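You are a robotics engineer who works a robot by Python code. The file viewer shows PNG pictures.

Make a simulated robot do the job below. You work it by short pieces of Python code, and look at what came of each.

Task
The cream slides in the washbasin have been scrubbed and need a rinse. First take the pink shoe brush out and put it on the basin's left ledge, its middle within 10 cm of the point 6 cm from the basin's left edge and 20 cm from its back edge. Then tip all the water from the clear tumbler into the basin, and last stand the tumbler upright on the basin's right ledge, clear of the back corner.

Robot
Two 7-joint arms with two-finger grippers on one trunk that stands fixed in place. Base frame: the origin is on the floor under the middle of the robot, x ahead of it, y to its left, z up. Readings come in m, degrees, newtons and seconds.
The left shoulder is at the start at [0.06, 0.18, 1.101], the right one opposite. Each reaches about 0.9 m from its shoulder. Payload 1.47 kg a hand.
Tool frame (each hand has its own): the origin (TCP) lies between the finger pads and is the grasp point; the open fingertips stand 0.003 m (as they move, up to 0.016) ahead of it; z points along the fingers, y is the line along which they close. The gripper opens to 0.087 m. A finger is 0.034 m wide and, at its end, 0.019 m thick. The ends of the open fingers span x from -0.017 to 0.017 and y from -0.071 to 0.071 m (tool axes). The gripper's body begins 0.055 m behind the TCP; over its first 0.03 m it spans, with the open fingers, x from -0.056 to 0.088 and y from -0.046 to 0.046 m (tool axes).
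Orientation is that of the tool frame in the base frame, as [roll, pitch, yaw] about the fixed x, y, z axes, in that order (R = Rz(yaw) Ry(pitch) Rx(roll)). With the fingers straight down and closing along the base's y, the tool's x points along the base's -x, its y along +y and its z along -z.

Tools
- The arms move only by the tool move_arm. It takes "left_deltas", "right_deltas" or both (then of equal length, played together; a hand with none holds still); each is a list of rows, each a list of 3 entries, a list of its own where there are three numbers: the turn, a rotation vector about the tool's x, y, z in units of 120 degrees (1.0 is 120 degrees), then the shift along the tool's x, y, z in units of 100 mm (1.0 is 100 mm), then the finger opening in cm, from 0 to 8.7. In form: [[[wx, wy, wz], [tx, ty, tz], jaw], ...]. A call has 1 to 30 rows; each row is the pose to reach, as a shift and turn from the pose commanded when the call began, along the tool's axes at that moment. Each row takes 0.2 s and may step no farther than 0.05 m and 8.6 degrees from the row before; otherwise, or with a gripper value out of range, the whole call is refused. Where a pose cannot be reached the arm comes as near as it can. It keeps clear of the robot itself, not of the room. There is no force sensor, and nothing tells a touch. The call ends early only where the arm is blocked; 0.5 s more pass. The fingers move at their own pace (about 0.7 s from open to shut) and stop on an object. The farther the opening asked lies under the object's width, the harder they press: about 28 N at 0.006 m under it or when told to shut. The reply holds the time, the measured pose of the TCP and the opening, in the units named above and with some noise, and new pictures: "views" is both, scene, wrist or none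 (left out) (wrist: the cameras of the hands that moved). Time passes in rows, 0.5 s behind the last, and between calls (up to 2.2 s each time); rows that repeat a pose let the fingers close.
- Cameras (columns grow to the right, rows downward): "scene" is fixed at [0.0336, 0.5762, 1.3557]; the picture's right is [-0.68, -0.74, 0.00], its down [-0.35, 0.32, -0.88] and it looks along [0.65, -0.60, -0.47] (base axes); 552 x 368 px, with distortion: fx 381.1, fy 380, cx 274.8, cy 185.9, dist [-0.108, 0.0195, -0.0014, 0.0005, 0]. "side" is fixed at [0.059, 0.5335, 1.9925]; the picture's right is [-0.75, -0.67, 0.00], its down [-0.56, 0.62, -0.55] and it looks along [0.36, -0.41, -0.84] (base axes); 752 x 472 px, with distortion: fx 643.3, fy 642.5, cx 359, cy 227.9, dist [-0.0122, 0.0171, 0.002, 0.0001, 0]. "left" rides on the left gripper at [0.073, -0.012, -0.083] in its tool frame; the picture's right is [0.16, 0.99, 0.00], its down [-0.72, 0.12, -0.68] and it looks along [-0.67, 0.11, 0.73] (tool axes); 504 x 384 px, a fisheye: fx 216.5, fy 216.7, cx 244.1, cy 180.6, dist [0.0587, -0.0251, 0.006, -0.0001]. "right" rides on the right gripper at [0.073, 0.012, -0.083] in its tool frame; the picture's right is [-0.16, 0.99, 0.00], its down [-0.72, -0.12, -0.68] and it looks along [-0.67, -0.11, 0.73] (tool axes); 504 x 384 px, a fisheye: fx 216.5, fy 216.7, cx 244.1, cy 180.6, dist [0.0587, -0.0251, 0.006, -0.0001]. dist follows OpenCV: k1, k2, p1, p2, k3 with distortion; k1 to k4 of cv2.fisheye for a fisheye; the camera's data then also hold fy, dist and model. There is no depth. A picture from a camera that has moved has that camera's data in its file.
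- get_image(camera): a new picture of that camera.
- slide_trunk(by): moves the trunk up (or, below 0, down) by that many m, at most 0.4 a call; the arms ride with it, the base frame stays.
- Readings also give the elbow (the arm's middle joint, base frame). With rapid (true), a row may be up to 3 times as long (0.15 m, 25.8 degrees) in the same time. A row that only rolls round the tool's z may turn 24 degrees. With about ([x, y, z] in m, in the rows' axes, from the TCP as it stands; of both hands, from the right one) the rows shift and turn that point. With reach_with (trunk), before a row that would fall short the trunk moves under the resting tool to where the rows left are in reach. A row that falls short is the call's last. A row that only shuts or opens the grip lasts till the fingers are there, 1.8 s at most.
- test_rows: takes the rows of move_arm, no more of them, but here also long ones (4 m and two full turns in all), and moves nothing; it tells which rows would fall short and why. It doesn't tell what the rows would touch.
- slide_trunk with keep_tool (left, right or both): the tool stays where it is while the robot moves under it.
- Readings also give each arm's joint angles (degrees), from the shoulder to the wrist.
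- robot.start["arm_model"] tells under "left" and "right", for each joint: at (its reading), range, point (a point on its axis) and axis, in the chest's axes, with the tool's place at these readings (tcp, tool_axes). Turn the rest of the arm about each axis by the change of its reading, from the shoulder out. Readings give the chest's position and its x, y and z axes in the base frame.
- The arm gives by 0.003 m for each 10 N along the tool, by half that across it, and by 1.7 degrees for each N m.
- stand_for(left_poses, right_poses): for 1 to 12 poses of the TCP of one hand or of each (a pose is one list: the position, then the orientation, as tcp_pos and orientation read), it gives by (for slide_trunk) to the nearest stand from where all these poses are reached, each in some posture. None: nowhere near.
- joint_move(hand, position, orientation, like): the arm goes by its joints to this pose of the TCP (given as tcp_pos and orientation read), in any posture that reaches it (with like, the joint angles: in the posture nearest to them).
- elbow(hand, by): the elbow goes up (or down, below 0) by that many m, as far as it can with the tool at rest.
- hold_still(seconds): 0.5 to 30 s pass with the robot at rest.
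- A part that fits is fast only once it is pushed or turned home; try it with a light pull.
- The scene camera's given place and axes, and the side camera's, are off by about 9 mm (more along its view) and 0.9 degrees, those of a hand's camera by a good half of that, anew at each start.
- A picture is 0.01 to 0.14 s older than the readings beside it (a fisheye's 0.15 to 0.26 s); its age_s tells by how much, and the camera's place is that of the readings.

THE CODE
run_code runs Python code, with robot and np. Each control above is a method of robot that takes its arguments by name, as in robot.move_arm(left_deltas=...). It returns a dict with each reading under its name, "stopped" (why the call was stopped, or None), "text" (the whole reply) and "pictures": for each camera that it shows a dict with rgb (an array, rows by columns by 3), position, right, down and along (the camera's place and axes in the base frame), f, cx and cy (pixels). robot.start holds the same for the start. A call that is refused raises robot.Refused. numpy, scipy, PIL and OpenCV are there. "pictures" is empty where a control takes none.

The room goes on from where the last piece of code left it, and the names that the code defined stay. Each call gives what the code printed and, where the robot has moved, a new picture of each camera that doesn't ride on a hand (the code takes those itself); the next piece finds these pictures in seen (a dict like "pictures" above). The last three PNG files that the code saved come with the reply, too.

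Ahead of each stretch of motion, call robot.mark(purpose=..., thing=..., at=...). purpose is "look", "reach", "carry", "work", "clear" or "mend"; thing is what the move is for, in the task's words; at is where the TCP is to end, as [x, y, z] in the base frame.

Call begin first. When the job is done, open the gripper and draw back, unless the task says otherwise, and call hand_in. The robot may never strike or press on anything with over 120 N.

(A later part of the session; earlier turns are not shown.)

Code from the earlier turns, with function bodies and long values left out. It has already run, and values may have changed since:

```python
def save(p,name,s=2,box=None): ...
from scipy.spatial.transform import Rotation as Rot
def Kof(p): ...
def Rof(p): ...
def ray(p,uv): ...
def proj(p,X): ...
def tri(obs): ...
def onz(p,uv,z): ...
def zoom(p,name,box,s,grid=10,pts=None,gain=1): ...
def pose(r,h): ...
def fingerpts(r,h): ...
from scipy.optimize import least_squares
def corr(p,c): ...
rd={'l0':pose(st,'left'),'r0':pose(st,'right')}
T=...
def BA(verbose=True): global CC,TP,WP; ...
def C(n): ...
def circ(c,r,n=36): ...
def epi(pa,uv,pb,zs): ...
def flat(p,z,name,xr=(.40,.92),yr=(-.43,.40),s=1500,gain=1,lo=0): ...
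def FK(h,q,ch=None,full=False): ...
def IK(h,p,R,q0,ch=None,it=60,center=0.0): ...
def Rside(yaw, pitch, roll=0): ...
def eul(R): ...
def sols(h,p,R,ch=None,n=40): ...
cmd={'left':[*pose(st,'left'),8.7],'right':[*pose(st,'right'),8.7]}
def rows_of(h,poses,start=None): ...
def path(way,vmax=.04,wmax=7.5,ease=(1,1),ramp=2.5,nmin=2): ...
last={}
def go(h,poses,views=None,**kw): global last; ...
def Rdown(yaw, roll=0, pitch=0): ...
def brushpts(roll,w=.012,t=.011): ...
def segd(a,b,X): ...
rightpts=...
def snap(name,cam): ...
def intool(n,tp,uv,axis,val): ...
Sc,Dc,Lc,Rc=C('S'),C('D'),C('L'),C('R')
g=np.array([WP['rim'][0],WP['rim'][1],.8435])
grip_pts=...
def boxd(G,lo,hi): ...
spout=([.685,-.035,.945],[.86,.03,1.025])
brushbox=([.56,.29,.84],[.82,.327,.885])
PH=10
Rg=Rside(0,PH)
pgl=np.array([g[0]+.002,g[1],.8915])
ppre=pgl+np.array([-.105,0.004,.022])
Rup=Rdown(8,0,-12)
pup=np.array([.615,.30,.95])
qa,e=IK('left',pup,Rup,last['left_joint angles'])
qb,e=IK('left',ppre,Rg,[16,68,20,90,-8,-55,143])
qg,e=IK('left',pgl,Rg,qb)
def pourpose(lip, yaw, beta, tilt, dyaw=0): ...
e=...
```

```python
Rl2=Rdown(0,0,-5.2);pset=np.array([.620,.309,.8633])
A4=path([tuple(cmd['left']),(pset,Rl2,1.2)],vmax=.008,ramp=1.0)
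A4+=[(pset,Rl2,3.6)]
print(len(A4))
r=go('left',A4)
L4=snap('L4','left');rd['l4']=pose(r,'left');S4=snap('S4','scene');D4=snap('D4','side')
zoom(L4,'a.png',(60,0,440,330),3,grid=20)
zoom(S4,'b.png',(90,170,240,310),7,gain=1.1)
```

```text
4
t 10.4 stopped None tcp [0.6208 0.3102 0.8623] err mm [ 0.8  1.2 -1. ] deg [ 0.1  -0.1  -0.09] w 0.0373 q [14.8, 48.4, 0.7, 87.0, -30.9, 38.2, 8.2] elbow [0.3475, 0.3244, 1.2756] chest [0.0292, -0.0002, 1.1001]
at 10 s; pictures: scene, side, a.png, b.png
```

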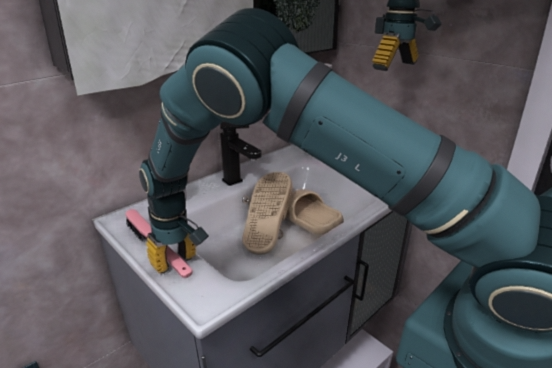

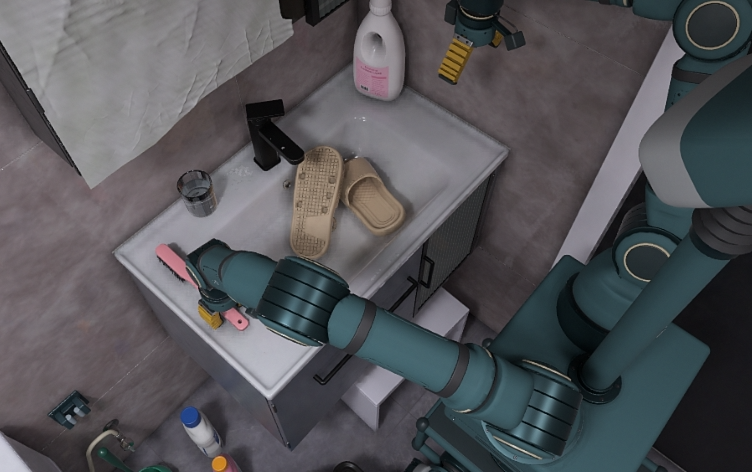

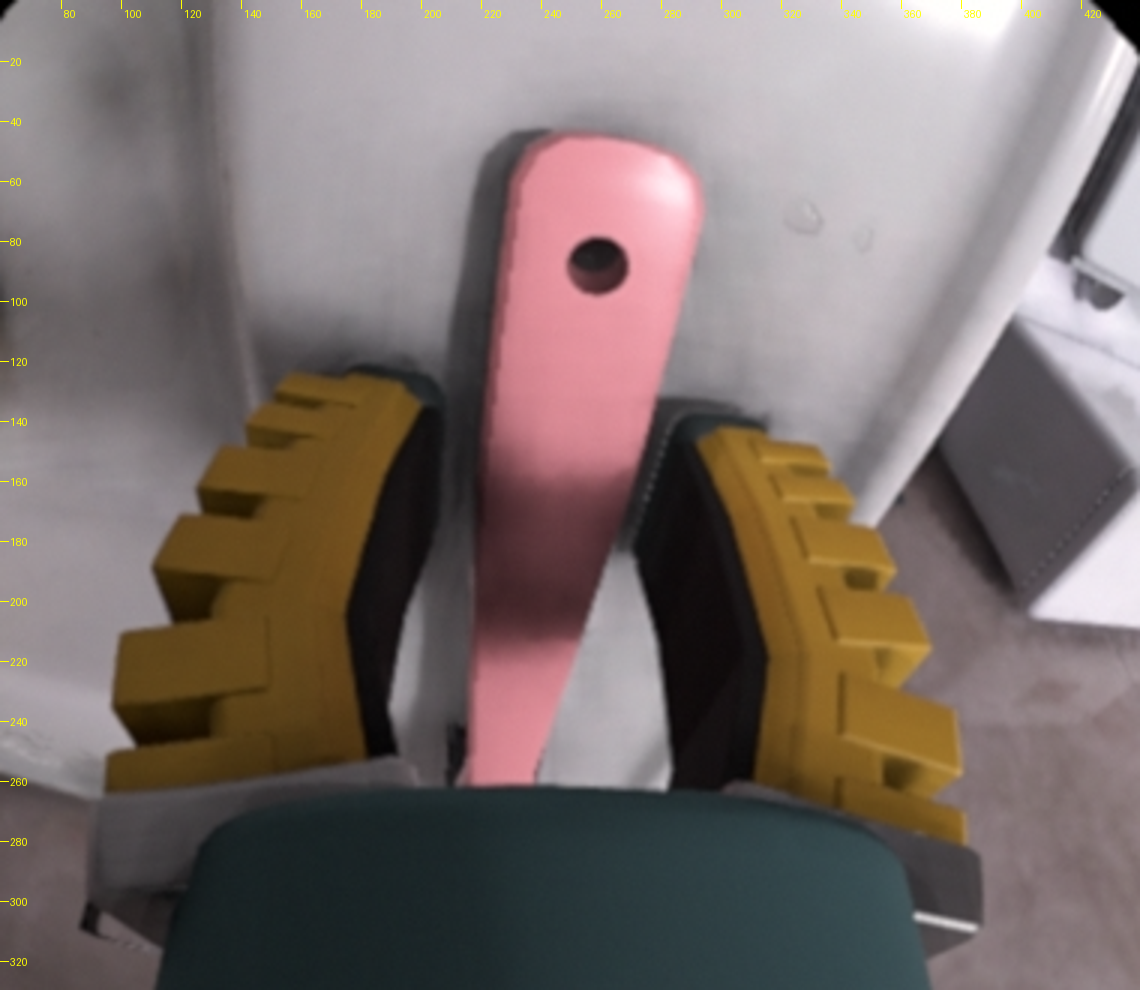

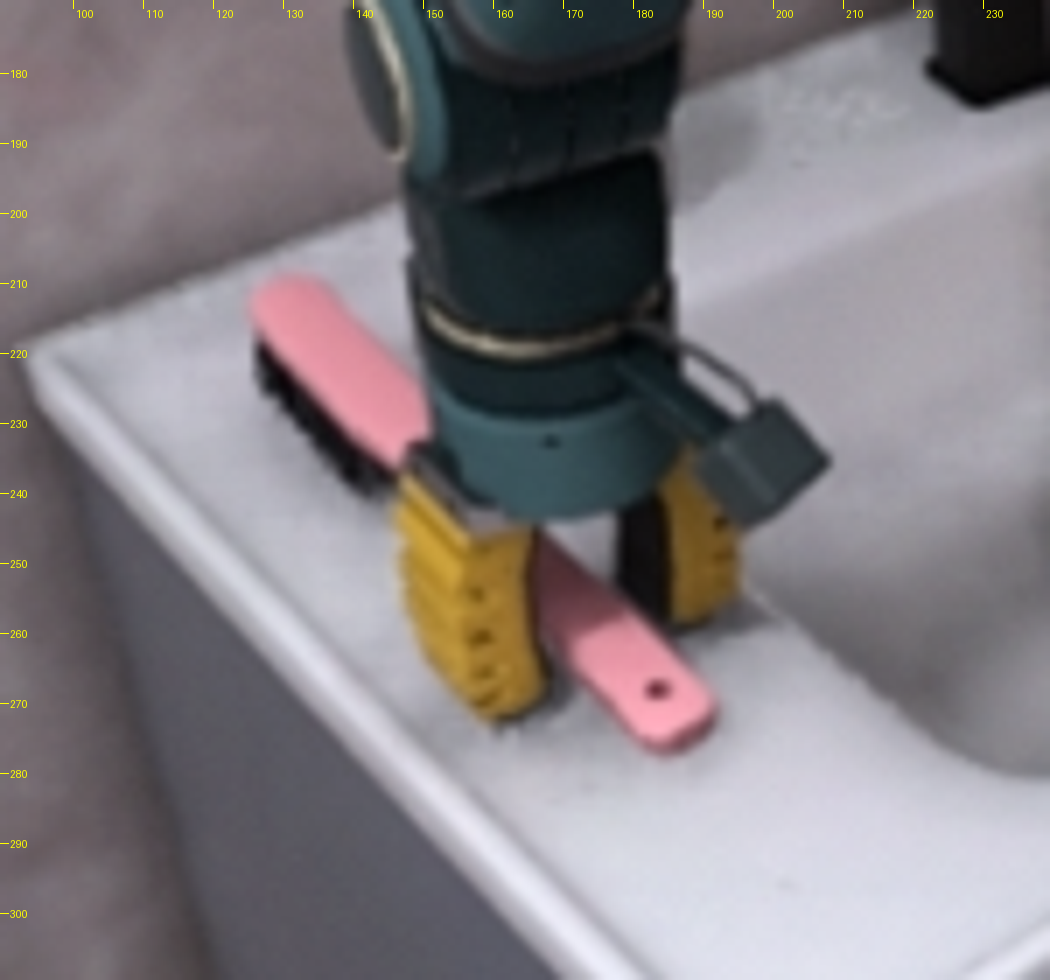

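```python
Rup=Rdown(12,0,-14);pup=np.array([.612,.288,.975])
ppre=pgl+np.array([-.10,0.003,.028])
qa,e=IK('left',pup,Rup,last['left_joint angles'])
qb,e=IK('left',ppre,Rg,[16,68,20,90,-8,-55,143]);print(qa.round(0),qb.round(0),e)
cl=[]
for t in np.linspace(0,1,21):
    p,R,pts,_=FK('left',qa+(qb-qa)*t,None,True);G=p+grip_pts@R.T
    cl.append((G[:,2].min(),G[:,0].max(),boxd(G,*spout),boxd(G,*brushbox)))
cl=np.array(cl);print(cl.min(0),cl.max(0))
assert cl[:,3].min()>.03 and cl[:,2].min()>.045 and cl[:,1].max()<.79
A5=path([tuple(cmd['left']),(np.array([.619,.308,.90]),Rdown(2,0,-7),6.0),(pup,Rup,8.7)],vmax=.045,ramp=1.5)
robot.mark(purpose='clear',thing='pink shoe brush',at=pup.round(3).tolist())
r=go('left',A5)
robot.mark(purpose='reach',thing='clear tumbler',at=pgl.round(3).tolist())
r=robot.joint_move(hand='left',position=ppre.tolist(),orientation=eul(Rg).tolist(),like=qb.tolist());last=r
print(r['text'])
cmd['left']=[ppre.copy(),Rg,8.7]
L5=snap('L5','left');rd['l5']=pose(r,'left');S5=snap('S5','scene');D5=snap('D5','side')
print(np.degrees(Rot.from_matrix(rd['l5'][1]@Rg.T).as_rotvec()),rd['l5'][0]-ppre)
G=np.r_[circ(WP['rim'],.0355),circ(g,.030)]
zoom(L5,'a.png',(60,0,440,330),3,grid=20,pts=proj(C('L5'),G))
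zoom(S5,'b.png',(90,90,280,310),5,gain=1.1)
```

```text
[  5.  34.  -4.  97. -31.  36.  25.] [ 20.  62.  21.  97.  -4. -56. 143.] 1.0492298369939649e-07
[0.8726988  0.65084333 0.06219073 0.03611613] [0.96797815 0.77150844 0.19562041 0.08391381]
t 11.6 stopped None tcp [0.6119 0.2899 0.9754] err mm [-0.1  1.9  0.4] deg [-0.21  0.06 -0.05] w 0.0854 q [5.0, 33.6, -4.5, 97.2, -30.9, 35.6, 24.6] elbow [0.2904, 0.2951, 1.3589] chest [0.0294, 0.0, 1.1001]
time_s: 14.6
left_tcp_pos: [0.7511, 0.1727, 0.9188]
left_orientation: [179.3, -79.8, 0.5]
left_gripper_width: 0.0854
left_joint angles: [22.7, 63.0, 23.7, 96.5, -4.9, -55.8, 140.5]
left_elbow: [0.3836, 0.3363, 1.1827]
right_tcp_pos: [0.4908, -0.2441, 1.1903]
right_orientation: [180.0, 0.0, 179.9]
right_gripper_width: 0.0868
right_joint angles: [-9.5, 10.1, -5.5, 97.5, -19.8, 74.8, 9.7]
right_elbow: [0.1585, -0.2878, 1.4365]
trunk travel left (down, up): [-0.1, 0.13]
chest position: [0.0313, -0.0004, 1.102]
chest axes: [[1.0, 0.0, -0.0002], [0.0, 1.0, -0.0001], [0.0002, 0.0001, 1.0]]
[-0.12362756  0.19945887 -0.18915327] [ 0.00115086 -0.00136401 -0.0007    ]
at 15 s; pictures: scene, side, a.png, b.png
```

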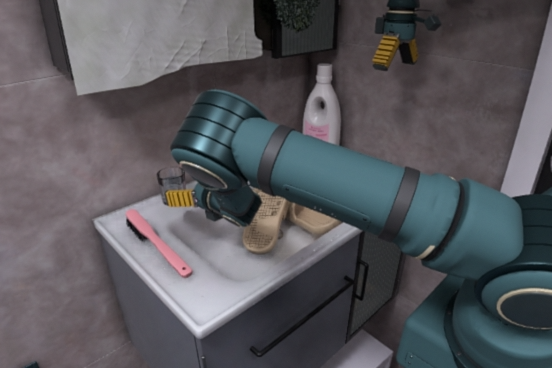

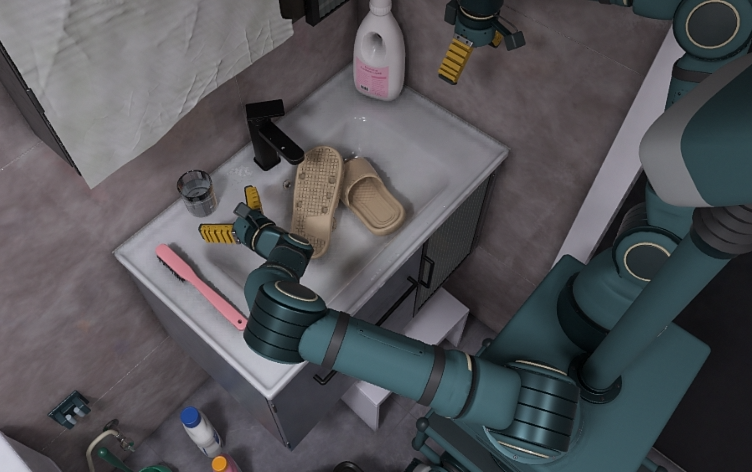

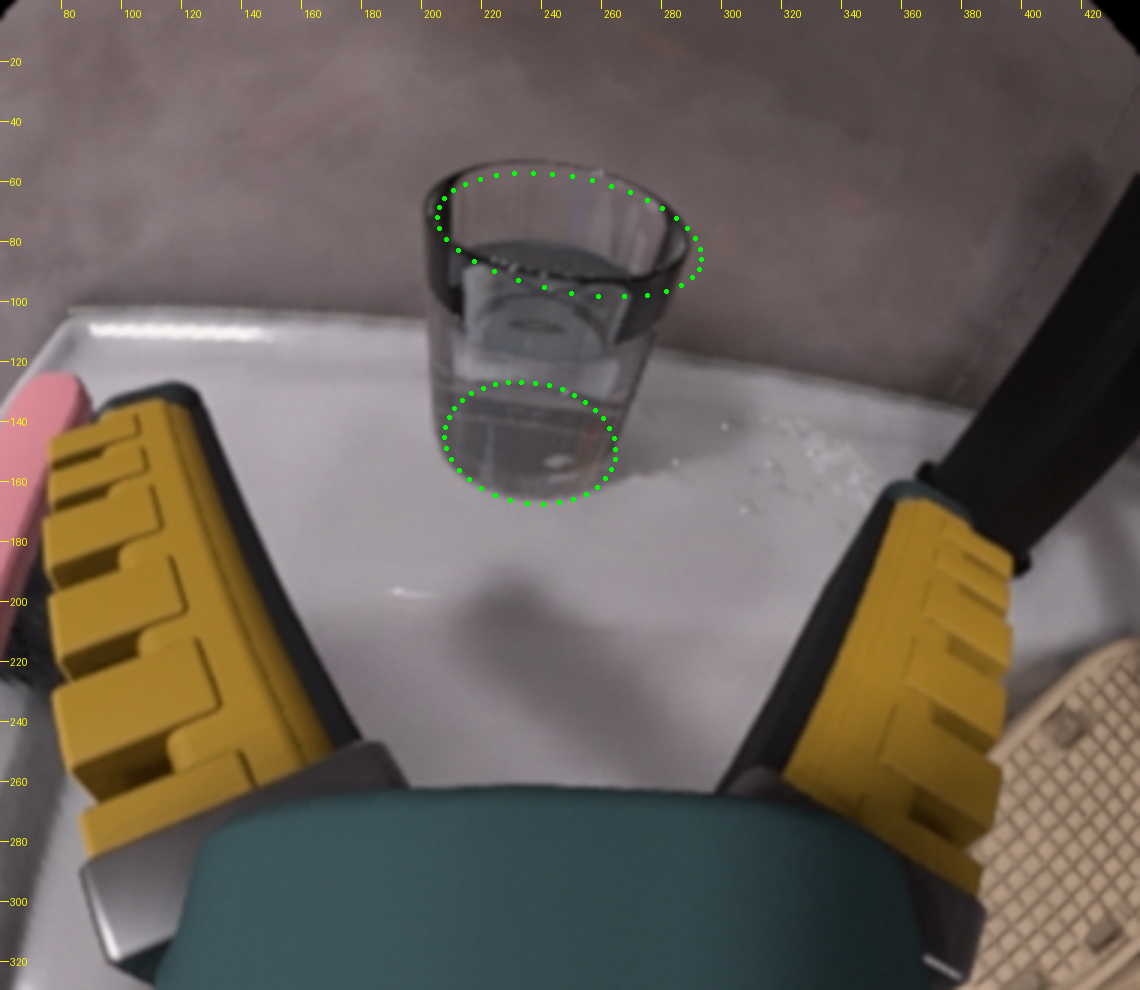

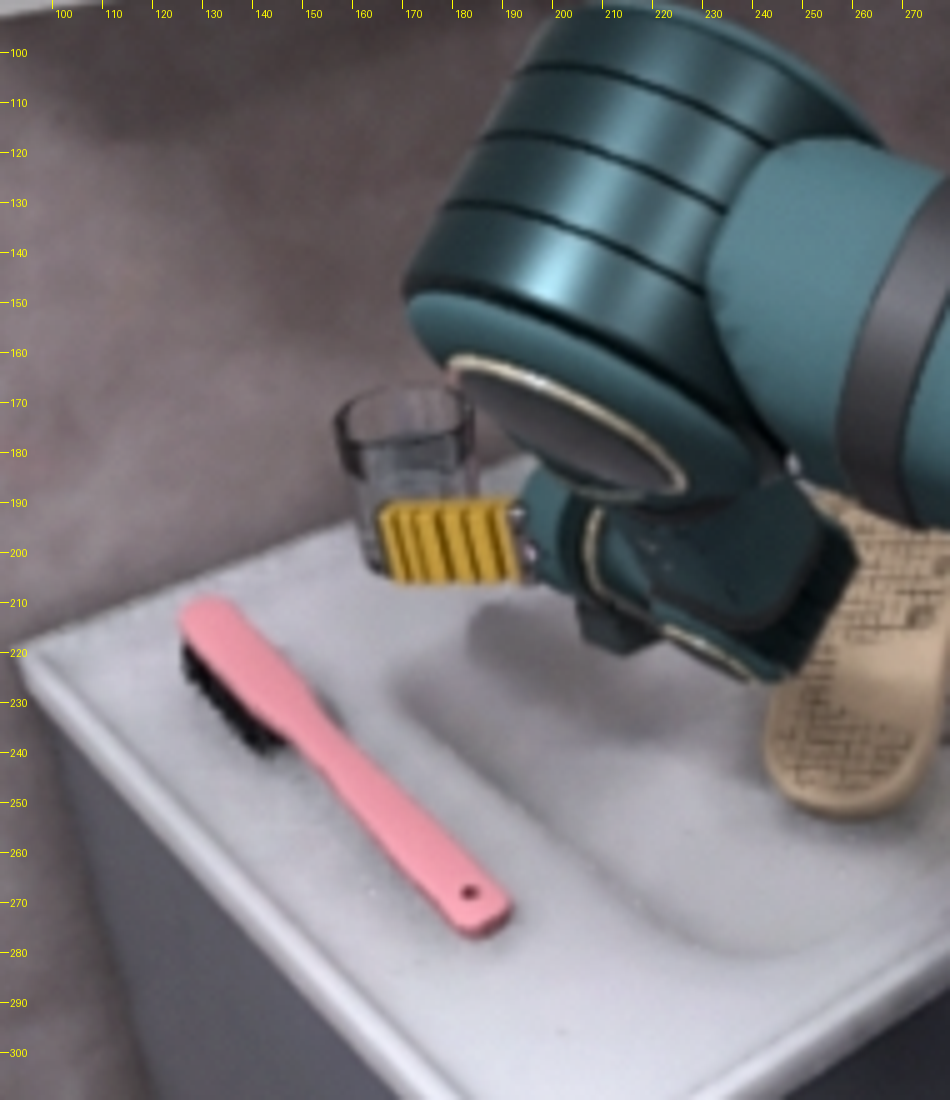

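```python
zoom(L5,'a.png',(190,40,305,180),8,gain=1.5)
def circd(pic,c,r,uvs,R=np.eye(3)):
    a=np.linspace(0,2*np.pi,720);X=np.array(c)+np.c_[r*np.cos(a),r*np.sin(a),0*a]@R.T
    u=proj(pic,X);m=u.mean(0);out=[]
    for uv in uvs:
        d=np.linalg.norm(u-uv,axis=1);i=d.argmin();t=u[(i+1)%719]-u[i-1 if i else -2];nn=np.array([t[1],-t[0]]);nn/=np.linalg.norm(nn);out.append((uv-u[i])@nn)
    return np.array(out)
rim5=np.array([(201,67),(207,59.5),(220,54.3),(236,52.8),(255,55.5),(272,62),(285,71.5),(289.7,81),(283,90.5),(268,94),(250,92.5),(230,87.5),(212,80.5)])
bot5=np.array([(205,150),(210,158.5),(220,164.5),(233,167),(247,165),(257,160)])
rimD=np.array([(176.6,184),(180,176),(187,171.3),(195,169.3),(205,171.5),(210.8,178),(211.5,183),(181,194),(188,197.5)])
rimS=np.array([(156.3,174),(184.3,171),(172,166.4),(163,168.3),(180,166.8)])
botS=np.array([(163,202.5),(167,205),(172,205.6),(179,204.4),(185,201.3)])
def f(x,w=1):
    c=x[:2]
    return np.r_[circd(C('L5'),[*c,x[2]],x[3],rim5),circd(C('L5'),[*c,.8435],x[4],bot5),w*circd(C('D'),[*c,x[2]],x[3],rimD),w*circd(C('S'),[*c,x[2]],x[3],rimS),w*circd(C('S'),[*c,.8435],x[4],botS)]
for w in (1,.05):
    s=least_squares(f,[.848,.171,.924,.0355,.03],args=(w,),diff_step=1e-4);print(s.x.round(4),s.fun.round(1))
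gfit=s.x
```

```text
[0.8461 0.1744 0.9283 0.0352 0.029 ] [-0.2  0.4 -0.1 -0.5 -0.4  0.2  0.9  1.2 -0.3 -0.8  0.1  1.   0.4 -0.9 -0.9 -0.2  0.7  1.2  0.1  0.5 -0.4 -0.5 -0.8 -1.1 -1.4 -1.5  0.6 -0.3  0.8 -1.   0.3
  0.7 -0.3  0.2  0.6  0.5  0.3 -0.8]
[0.848  0.1747 0.9274 0.0353 0.0304] [-0.   0.5 -0.1 -0.6 -0.6 -0.1  0.5  0.4 -0.8 -1.1 -0.   0.9  0.5  0.  -0.7 -0.4  0.3  0.8  0.1  0.1  0.  -0.  -0.  -0.1 -0.1 -0.1  0.  -0.   0.1 -0.1  0.
  0.  -0.   0.1  0.   0.   0.  -0. ]
at 15 s; pictures: a.png
```

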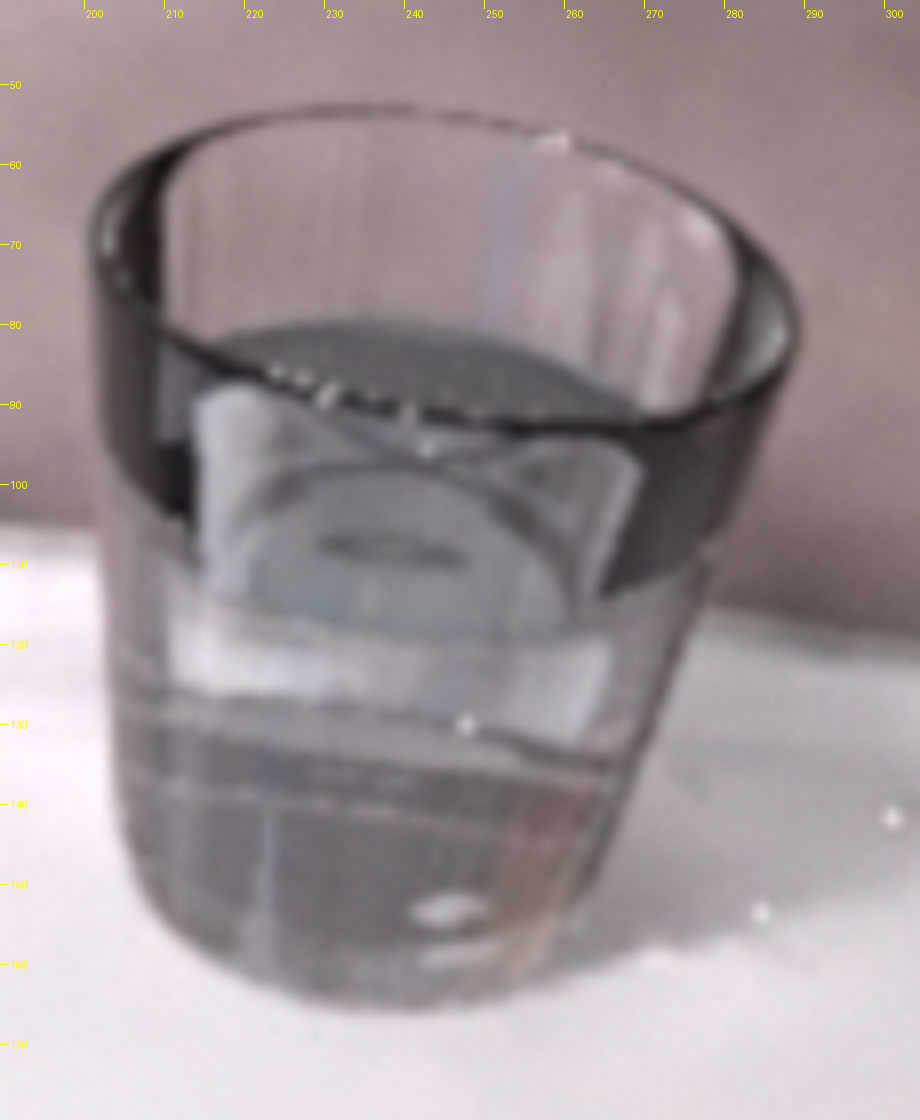

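```python
pgl=np.array([.8495,.1732,.892])
A6=path([tuple(cmd['left']),(pgl+np.array([-.04,0,.008]),Rg,8.7),(pgl,Rg,8.7)],vmax=.026,ramp=2.0)
print(len(A6),robot.test_rows(left_deltas=rows_of('left',A6))['text'])
A6+=[(pgl,Rg,5.2)]
r=go('left',A6)
L6=snap('L6','left');rd['l6']=pose(r,'left');S6=snap('S6','scene');D6=snap('D6','side')
g=np.array([.848,.1747,.8435]);G=np.r_[circ([.848,.1747,.9274],.0353),circ(g,.030)]
zoom(L6,'a.png',(60,0,440,330),3,grid=20,pts=proj(C('L6'),G))
zoom(D6,'b.png',(150,140,290,280),7,gain=1.1)
zoom(S6,'c.png',(130,130,250,240),8,gain=1.1)
```

```text
6 every row is in reach
t 16.8 stopped None tcp [0.8502 0.1734 0.8925] err mm [0.7 0.2 0.5] deg [ 0.12 -0.   -0.21] w 0.0668 q [17.5, 75.5, 22.8, 67.3, -6.1, -39.9, 141.1] elbow [0.4091, 0.2918, 1.1211] chest [0.03, 0.0001, 1.099]
at 17 s; pictures: scene, side, a.png, b.png, c.png
```

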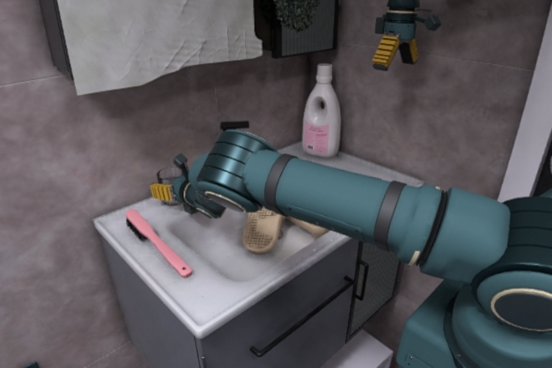

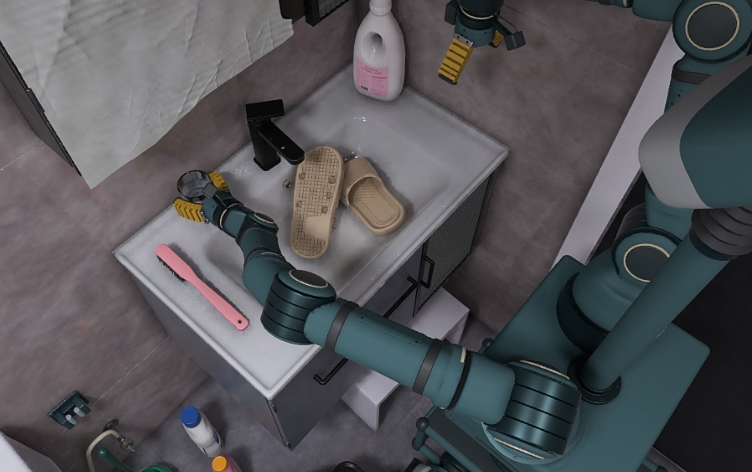

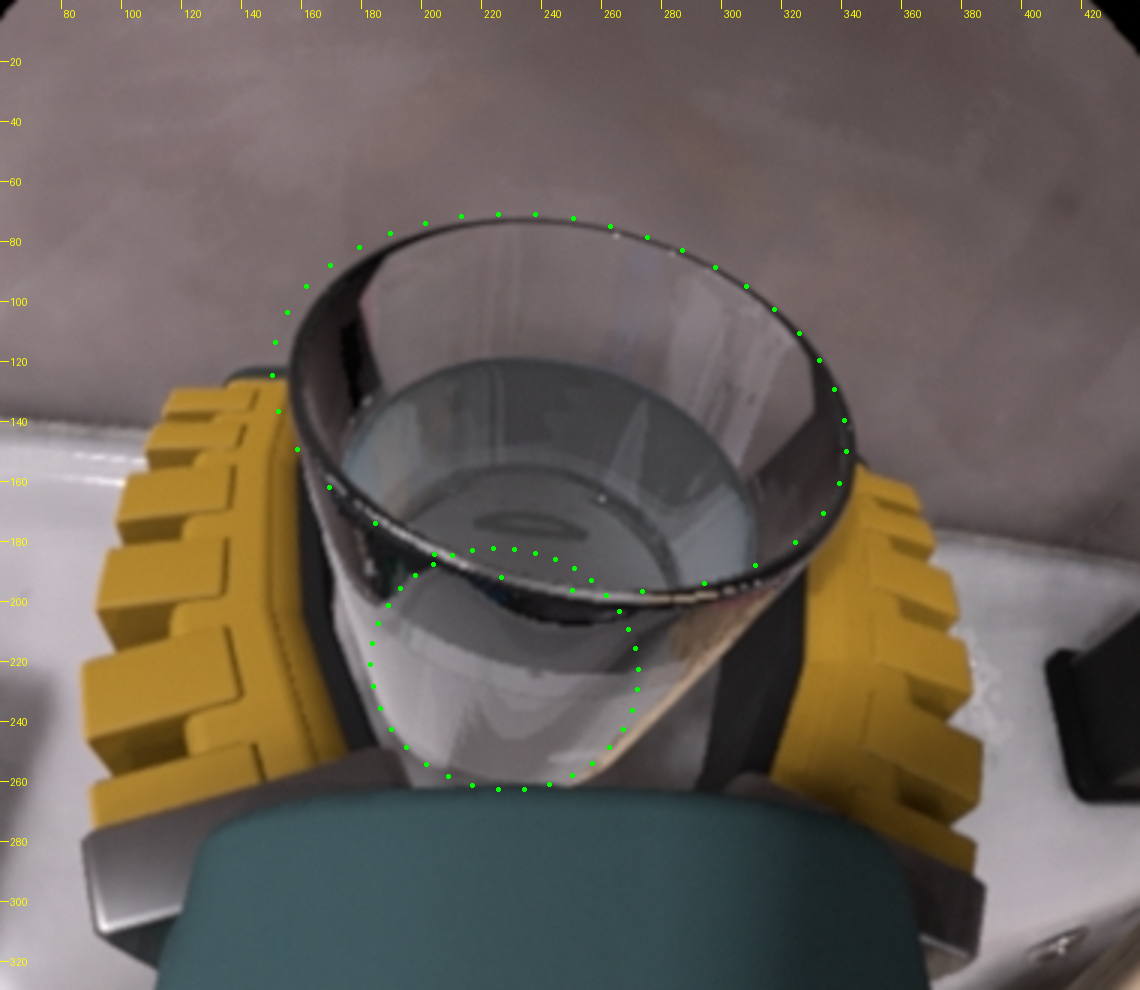

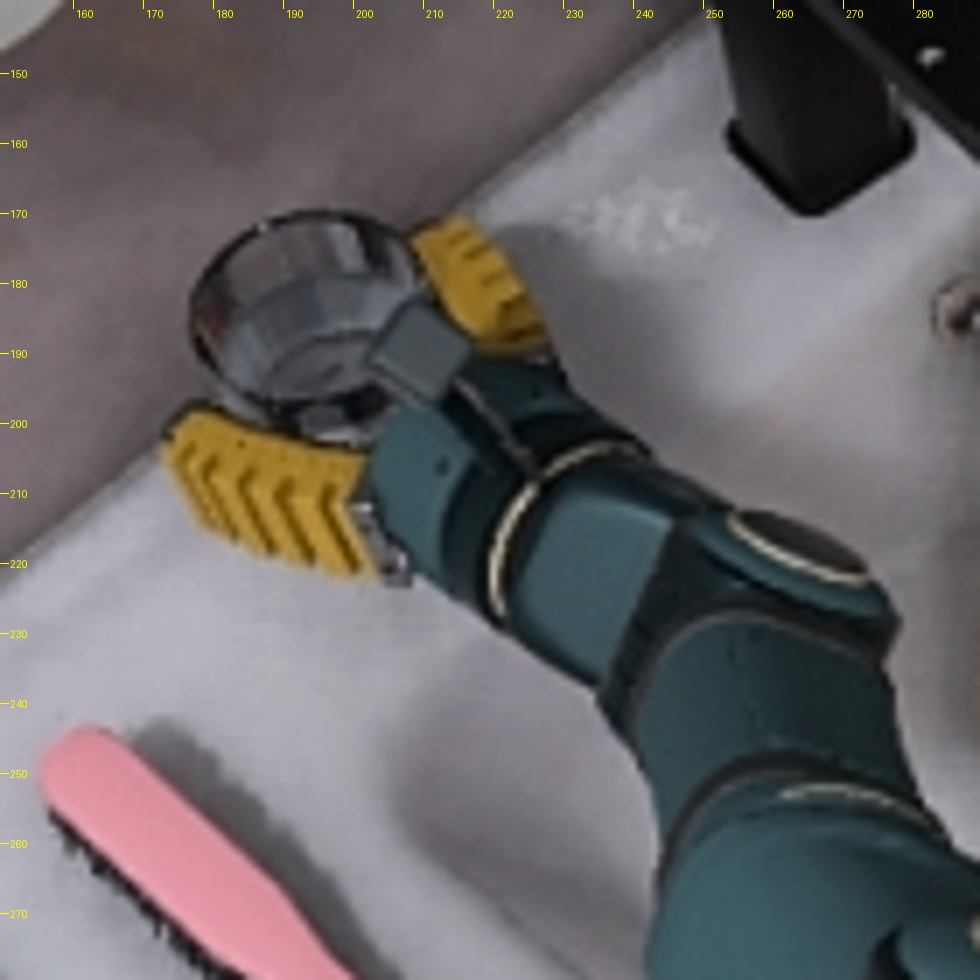

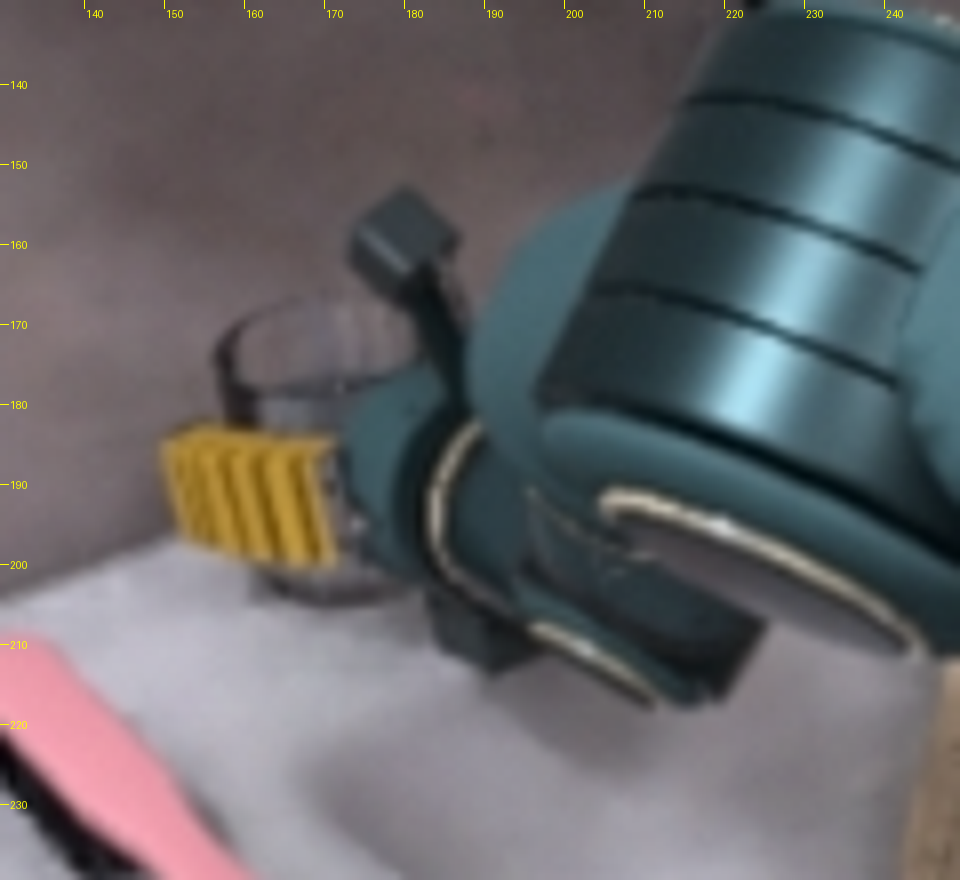

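```python
p6,R6=rd['l6']
gb_t=Rg.T@(np.array([.848,.173,.8435])-p6); ax_t=Rg.T@np.array([0,0,1.]);GH=.083
print(gb_t,ax_t)
glass_t=np.r_[(circ([0,0,0],.0305,16)@Rg)+gb_t,(circ([0,0,GH],.0355,16)@Rg)+gb_t]
hold_t=np.array([(x,y,z) for x in(-.017,.017) for y,z in[(-.055,.003),(-.04,.012),(.04,.012),(.055,.003),(.055,-.03),(-.055,-.03)]]+[(-.056,y,z) for y in(-.02,.02) for z in(-.07,-.125)]+[(x,y,z) for y in(-.03,.01) for x,z in[(.085,-.062),(.108,-.088),(.085,-.112)]])
def pourpose(lip,yaw,beta,tilt,dyaw=0):
    R0=Rside(yaw,PH);a=np.radians(yaw-90+beta);d=np.array([np.cos(a),np.sin(a),0])
    lipt=gb_t+ax_t*GH+R0.T@(d*.0355)
    R=Rot.from_euler('z',dyaw,degrees=True).as_matrix()@Rot.from_rotvec(np.cross([0,0,1],d)*np.radians(tilt)).as_matrix()@R0
    return np.array(lip)-R@lipt,R
YAW,BETA,DY,TMAX=-12,42,6,116
def PP(tl):
    z=np.interp(tl,[0,20,40,60,90,120],[.953,.932,.912,.902,.897,.897])
    return (*pourpose([.632,.03,z],YAW,BETA,tl,DY*tl/TMAX),5.2)
ps,Rs_,_=PP(0);print(ps)
way=[tuple(cmd['left']),(np.array([.838,.173,.914]),Rg,5.2),(np.array([.74,.160,.921]),Rside(-3,PH),5.2),(np.array([.655,.115,.921]),Rside(-8,PH),5.2),PP(0)]
A7=path(way,vmax=.028,ramp=4);print(len(A7))
tilts=[2,7,14,21.5,28.5,34,38.5,42.5,46.5,50.5,54.5,58.5,62.5,66.5,71,75.5,80,85,90.5,96.5,103,109,113.5,116,116,116,116]
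A8=[PP(t) for t in tilts]
def report(A,q,lab=None):
    prev=None
    for i,(p,R,j) in enumerate(A):
        q,e=IK('left',p,R,q);_,_,pts,_=FK('left',q,None,True);G=p+np.r_[glass_t,hold_t]@R.T
        st_='' if prev is None else '%.3f %.1f'%(np.linalg.norm(p-prev[0]),np.degrees(Rot.from_matrix(R@prev[1].T).magnitude()));prev=(p,R)
        print(lab[i] if lab else i,p.round(3),q.round(0),'low',G[G[:,2].argmin()].round(3),'spout %.3f'%boxd(G,*spout),'miny %.3f'%G[:,1].min(),'R %.2f'%min(segd(pts[3],pts[5],rightpts),segd(pts[1],pts[3],rightpts)),'elb',pts[3].round(2),'wr',pts[5].round(2),st_)
    return q
q=report(A7,last['left_joint angles']);q=report(A8,q,tilts)
print(robot.test_rows(left_deltas=rows_of('left',A7[::2]+[A7[-1]]+A8[1:24:2]))['text'])
```

```text
[-0.04863761  0.0004      0.00634218] [ 0.98480775  0.         -0.17364818]
[0.61648509 0.06067776 0.919     ]
15
0 [0.848 0.173 0.895] [ 17.  75.  23.  68.  -6. -40. 141.] low [0.877 0.173 0.846] spout 0.093 miny 0.118 R 0.44 elb [0.41 0.29 1.12] wr [0.66 0.17 0.93] 
1 [0.845 0.173 0.904] [ 17.  74.  22.  70.  -5. -41. 141.] low [0.873 0.173 0.855] spout 0.090 miny 0.118 R 0.44 elb [0.41 0.29 1.13] wr [0.66 0.17 0.94] 0.010 0.0
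2 [0.834 0.173 0.915] [ 17.  71.  22.  74.  -4. -42. 141.] low [0.862 0.172 0.866] spout 0.088 miny 0.118 R 0.43 elb [0.4  0.3  1.15] wr [0.64 0.17 0.95] 0.015 0.0
3 [0.811 0.171 0.918] [ 19.  68.  23.  81.  -4. -46. 141.] low [0.84  0.17  0.869] spout 0.086 miny 0.116 R 0.43 elb [0.4  0.31 1.16] wr [0.62 0.17 0.95] 0.023 0.5
4 [0.785 0.168 0.92 ] [ 20.  66.  23.  88.  -5. -50. 141.] low [0.814 0.167 0.871] spout 0.083 miny 0.113 R 0.43 elb [0.39 0.32 1.18] wr [0.6  0.17 0.95] 0.026 0.8
5 [0.759 0.164 0.921] [ 22.  63.  23.  94.  -6. -53. 141.] low [0.788 0.162 0.872] spout 0.079 miny 0.109 R 0.43 elb [0.38 0.33 1.19] wr [0.57 0.17 0.95] 0.026 0.9
6 [0.734 0.158 0.921] [ 23.  62.  24. 100.  -7. -56. 141.] low [0.762 0.156 0.872] spout 0.074 miny 0.103 R 0.43 elb [0.38 0.34 1.19] wr [0.54 0.17 0.95] 0.026 1.0
7 [0.709 0.149 0.921] [ 23.  60.  24. 106.  -8. -60. 141.] low [0.737 0.147 0.872] spout 0.065 miny 0.094 R 0.42 elb [0.37 0.34 1.2 ] wr [0.52 0.16 0.95] 0.026 1.2
8 [0.686 0.137 0.921] [ 23.  59.  24. 110.  -9. -63. 141.] low [0.714 0.134 0.872] spout 0.053 miny 0.082 R 0.41 elb [0.37 0.34 1.21] wr [0.5  0.16 0.95] 0.026 1.4
9 [0.664 0.122 0.921] [ 23.  59.  24. 114.  -9. -65. 141.] low [0.692 0.118 0.872] spout 0.044 miny 0.067 R 0.41 elb [0.37 0.34 1.21] wr [0.48 0.15 0.95] 0.026 1.5
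10 [0.645 0.105 0.921] [ 21.  59.  23. 118.  -9. -68. 141.] low [0.673 0.1   0.872] spout 0.047 miny 0.049 R 0.40 elb [0.37 0.33 1.21] wr [0.46 0.13 0.95] 0.026 1.6
11 [0.631 0.086 0.92 ] [ 20.  59.  23. 120.  -9. -70. 140.] low [0.659 0.081 0.871] spout 0.045 miny 0.031 R 0.39 elb [0.38 0.33 1.21] wr [0.44 0.12 0.95] 0.023 1.4
12 [0.622 0.072 0.92 ] [ 18.  60.  23. 121.  -8. -72. 140.] low [0.65  0.066 0.871] spout 0.042 miny 0.017 R 0.38 elb [0.38 0.32 1.21] wr [0.44 0.11 0.95] 0.016 1.0
13 [0.618 0.064 0.919] [ 17.  60.  23. 121.  -8. -72. 140.] low [0.646 0.057 0.87 ] spout 0.042 miny 0.009 R 0.38 elb [0.38 0.31 1.21] wr [0.43 0.1  0.95] 0.010 0.6
14 [0.616 0.061 0.919] [ 17.  60.  23. 122.  -8. -73. 140.] low [0.644 0.054 0.87 ] spout 0.043 miny 0.006 R 0.37 elb [0.38 0.31 1.21] wr [0.43 0.1  0.95] 0.003 0.2
2 [0.616 0.062 0.918] [ 16.  59.  21. 122.  -6. -72. 139.] low [0.629 0.038 0.868] spout 0.043 miny 0.006 R 0.37 elb [0.38 0.3  1.22] wr [0.43 0.1  0.96] 
7 [0.614 0.064 0.916] [ 12.  57.  19. 122.  -2. -70. 138.] low [0.626 0.044 0.864] spout 0.043 miny 0.007 R 0.36 elb [0.38 0.29 1.24] wr [0.43 0.1  0.96] 0.003 5.0
14 [0.612 0.067 0.914] [ 10.  55.  17. 123.   5. -66. 132.] low [0.621 0.052 0.859] spout 0.043 miny 0.009 R 0.35 elb [0.38 0.28 1.25] wr [0.43 0.09 0.98] 0.004 7.0
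21.5 [0.611 0.069 0.911] [  7.  54.  16. 123.  12. -63. 126.] low [0.615 0.061 0.855] spout 0.044 miny 0.011 R 0.34 elb [0.37 0.27 1.27] wr [0.44 0.09 0.99] 0.004 7.5
28.5 [0.609 0.071 0.91 ] [  3.  52.  14. 122.  19. -60. 120.] low [0.61  0.068 0.853] spout 0.045 miny 0.013 R 0.33 elb [0.37 0.25 1.28] wr [0.44 0.08 1.  ] 0.002 7.0
34 [0.609 0.071 0.909] [  0.  51.  12. 121.  25. -57. 114.] low [0.607 0.074 0.852] spout 0.047 miny 0.010 R 0.31 elb [0.37 0.24 1.29] wr [0.44 0.07 1.01] 0.001 5.5
38.5 [0.608 0.072 0.908] [ -2.  51.  11. 120.  31. -56. 110.] low [0.604 0.078 0.852] spout 0.048 miny 0.002 R 0.30 elb [0.36 0.23 1.3 ] wr [0.45 0.06 1.01] 0.001 4.5
42.5 [0.608 0.072 0.909] [ -5.  50.   9. 119.  36. -54. 105.] low [0.601 0.081 0.853] spout 0.049 miny -0.004 R 0.29 elb [0.36 0.22 1.3 ] wr [0.45 0.06 1.02] 0.001 4.0
46.5 [0.608 0.072 0.91 ] [ -7.  50.   8. 118.  41. -53. 100.] low [0.599 0.085 0.855] spout 0.049 miny -0.011 R 0.28 elb [0.36 0.21 1.31] wr [0.46 0.05 1.03] 0.001 4.0
50.5 [0.608 0.072 0.912] [ -9.  50.   7. 117.  46. -52.  95.] low [0.597 0.088 0.858] spout 0.049 miny -0.018 R 0.27 elb [0.36 0.2  1.31] wr [0.46 0.04 1.03] 0.001 4.0
54.5 [0.608 0.071 0.913] [-11.  50.   5. 116.  52. -51.  89.] low [0.595 0.09  0.861] spout 0.049 miny -0.025 R 0.26 elb [0.36 0.19 1.31] wr [0.46 0.03 1.04] 0.001 4.0
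58.5 [0.608 0.07  0.914] [-13.  50.   4. 115.  57. -51.  83.] low [0.593 0.092 0.864] spout 0.048 miny -0.031 R 0.25 elb [0.35 0.18 1.32] wr [0.47 0.03 1.04] 0.001 4.0
62.5 [0.608 0.07  0.916] [-15.  51.   3. 113.  63. -51.  77.] low [0.592 0.094 0.868] spout 0.047 miny -0.037 R 0.25 elb [0.35 0.17 1.32] wr [0.47 0.02 1.04] 0.002 4.0
66.5 [0.609 0.068 0.919] [-17.  51.   3. 111.  68. -52.  71.] low [0.59  0.096 0.872] spout 0.046 miny -0.043 R 0.24 elb [0.35 0.16 1.32] wr [0.48 0.01 1.05] 0.003 4.0
71 [0.61  0.067 0.922] [-18.  52.   2. 109.  74. -53.  64.] low [0.577 0.049 0.877] spout 0.043 miny -0.050 R 0.22 elb [0.35 0.15 1.32] wr [ 0.49 -0.    1.05] 0.003 4.5
75.5 [0.61  0.066 0.924] [-20.  52.   2. 107.  79. -55.  57.] low [0.576 0.05  0.88 ] spout 0.041 miny -0.056 R 0.21 elb [0.35 0.15 1.32] wr [ 0.49 -0.01  1.06] 0.003 4.5
80 [0.611 0.064 0.927] [-21.  53.   1. 105.  84. -57.  51.] low [0.575 0.051 0.883] spout 0.038 miny -0.062 R 0.21 elb [0.35 0.14 1.31] wr [ 0.5  -0.02  1.06] 0.003 4.5
85 [0.613 0.061 0.929] [-22.  55.   1. 102.  88. -60.  45.] low [0.597 0.027 0.886] spout 0.034 miny -0.068 R 0.20 elb [0.36 0.13 1.31] wr [ 0.51 -0.04  1.06] 0.004 5.0
90.5 [0.614 0.059 0.932] [-23.  56.   1.  98.  92. -64.  38.] low [0.597 0.027 0.887] spout 0.028 miny -0.074 R 0.19 elb [0.36 0.12 1.3 ] wr [ 0.52 -0.05  1.06] 0.004 5.5
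96.5 [0.616 0.056 0.935] [-24.  58.   1.  95.  95. -69.  31.] low [0.596 0.028 0.889] spout 0.023 miny -0.080 R 0.18 elb [0.36 0.11 1.29] wr [ 0.53 -0.06  1.06] 0.005 6.0
103 [0.619 0.052 0.938] [-25.  61.   1.  90.  98. -73.  24.] low [0.596 0.028 0.891] spout 0.019 miny -0.085 R 0.17 elb [0.36 0.1  1.28] wr [ 0.54 -0.08  1.05] 0.005 6.5
109 [0.621 0.048 0.941] [-26.  63.   1.  86. 101. -78.  18.] low [0.595 0.029 0.893] spout 0.018 miny -0.091 R 0.16 elb [0.37 0.08 1.27] wr [ 0.55 -0.09  1.05] 0.005 6.0
113.5 [0.623 0.045 0.942] [-26.  65.   0.  83. 102. -81.  14.] low [0.595 0.029 0.894] spout 0.015 miny -0.095 R 0.16 elb [0.37 0.08 1.26] wr [ 0.56 -0.1   1.04] 0.004 4.5
116 [0.624 0.044 0.943] [-27.  67.  -0.  81. 102. -83.  11.] low [0.595 0.029 0.895] spout 0.014 miny -0.097 R 0.15 elb [0.37 0.07 1.26] wr [ 0.56 -0.11  1.04] 0.002 2.5
116 [0.624 0.044 0.943] [-27.  67.  -0.  81. 102. -83.  11.] low [0.595 0.029 0.895] spout 0.014 miny -0.097 R 0.15 elb [0.37 0.07 1.26] wr [ 0.56 -0.11  1.04] 0.000 0.0
116 [0.624 0.044 0.943] [-27.  67.  -0.  81. 102. -83.  11.] low [0.595 0.029 0.895] spout 0.014 miny -0.097 R 0.15 elb [0.37 0.07 1.26] wr [ 0.56 -0.11  1.04] 0.000 0.0
116 [0.624 0.044 0.943] [-27.  67.  -0.  81. 102. -83.  11.] low [0.595 0.029 0.895] spout 0.014 miny -0.097 R 0.15 elb [0.37 0.07 1.26] wr [ 0.56 -0.11  1.04] 0.000 0.0
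every row is in reach
at 17 s; pictures: scene, side
```

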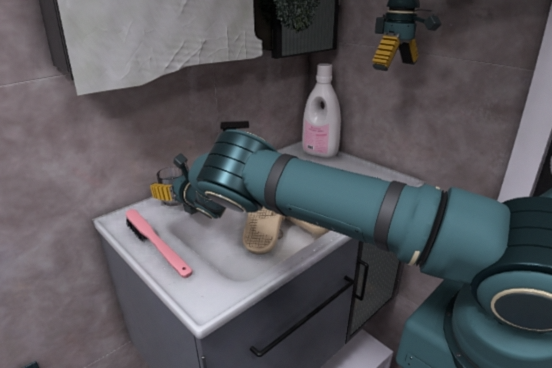

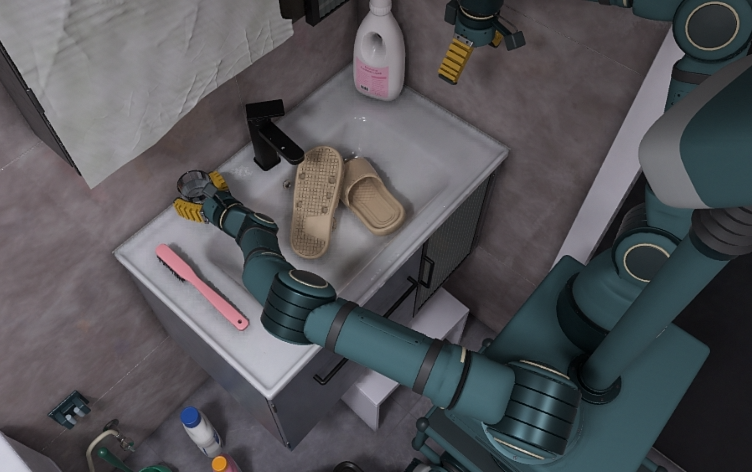

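```python
def PP(tl):
    z=np.interp(tl,[0,20,40,60,90,120],[.953,.932,.912,.900,.892,.890])
    xy=np.array([.620,.038])+np.array([-.006,0])*np.clip((tl-70)/46,0,1)
    return (*pourpose([*xy,z],YAW,BETA,tl,DY*tl/TMAX),5.2)
way=[tuple(cmd['left']),(np.array([.838,.173,.914]),Rg,5.2),(np.array([.74,.162,.921]),Rside(-3,PH),5.2),(np.array([.648,.120,.921]),Rside(-8,PH),5.2),PP(0)]
A7=path(way,vmax=.028,ramp=4);print(len(A7))
robot.mark(purpose='carry',thing='clear tumbler',at=PP(0)[0].round(3).tolist())
r=go('left',A7)
L7=snap('L7','left');rd['l7']=pose(r,'left');S7=snap('S7','scene');D7=snap('D7','side')
def glasspts(tp):
    p,R=rd[tp];return p+np.r_[(circ([0,0,0],.030,24)@Rg)+gb_t,(circ([0,0,GH],.0353,24)@Rg)+gb_t]@R.T
zoom(L7,'a.png',(60,0,440,330),3,grid=20,pts=proj(C('L7'),glasspts('l7')))
zoom(D7,'b.png',(220,130,420,300),5,gain=1.1,pts=proj(C('D7'),glasspts('l7')))
```

```text
15
t 20.1 stopped None tcp [0.6048 0.0685 0.9181] err mm [ 0.3 -0.2 -0.9] deg [ 0.1  -0.02  0.19] w 0.0668 q [20.4, 60.4, 24.6, 124.0, -9.3, -73.9, 137.8] elbow [0.3797, 0.327, 1.2072] chest [0.0303, 0.0013, 1.0998]
at 20 s; pictures: scene, side, a.png, b.png
```

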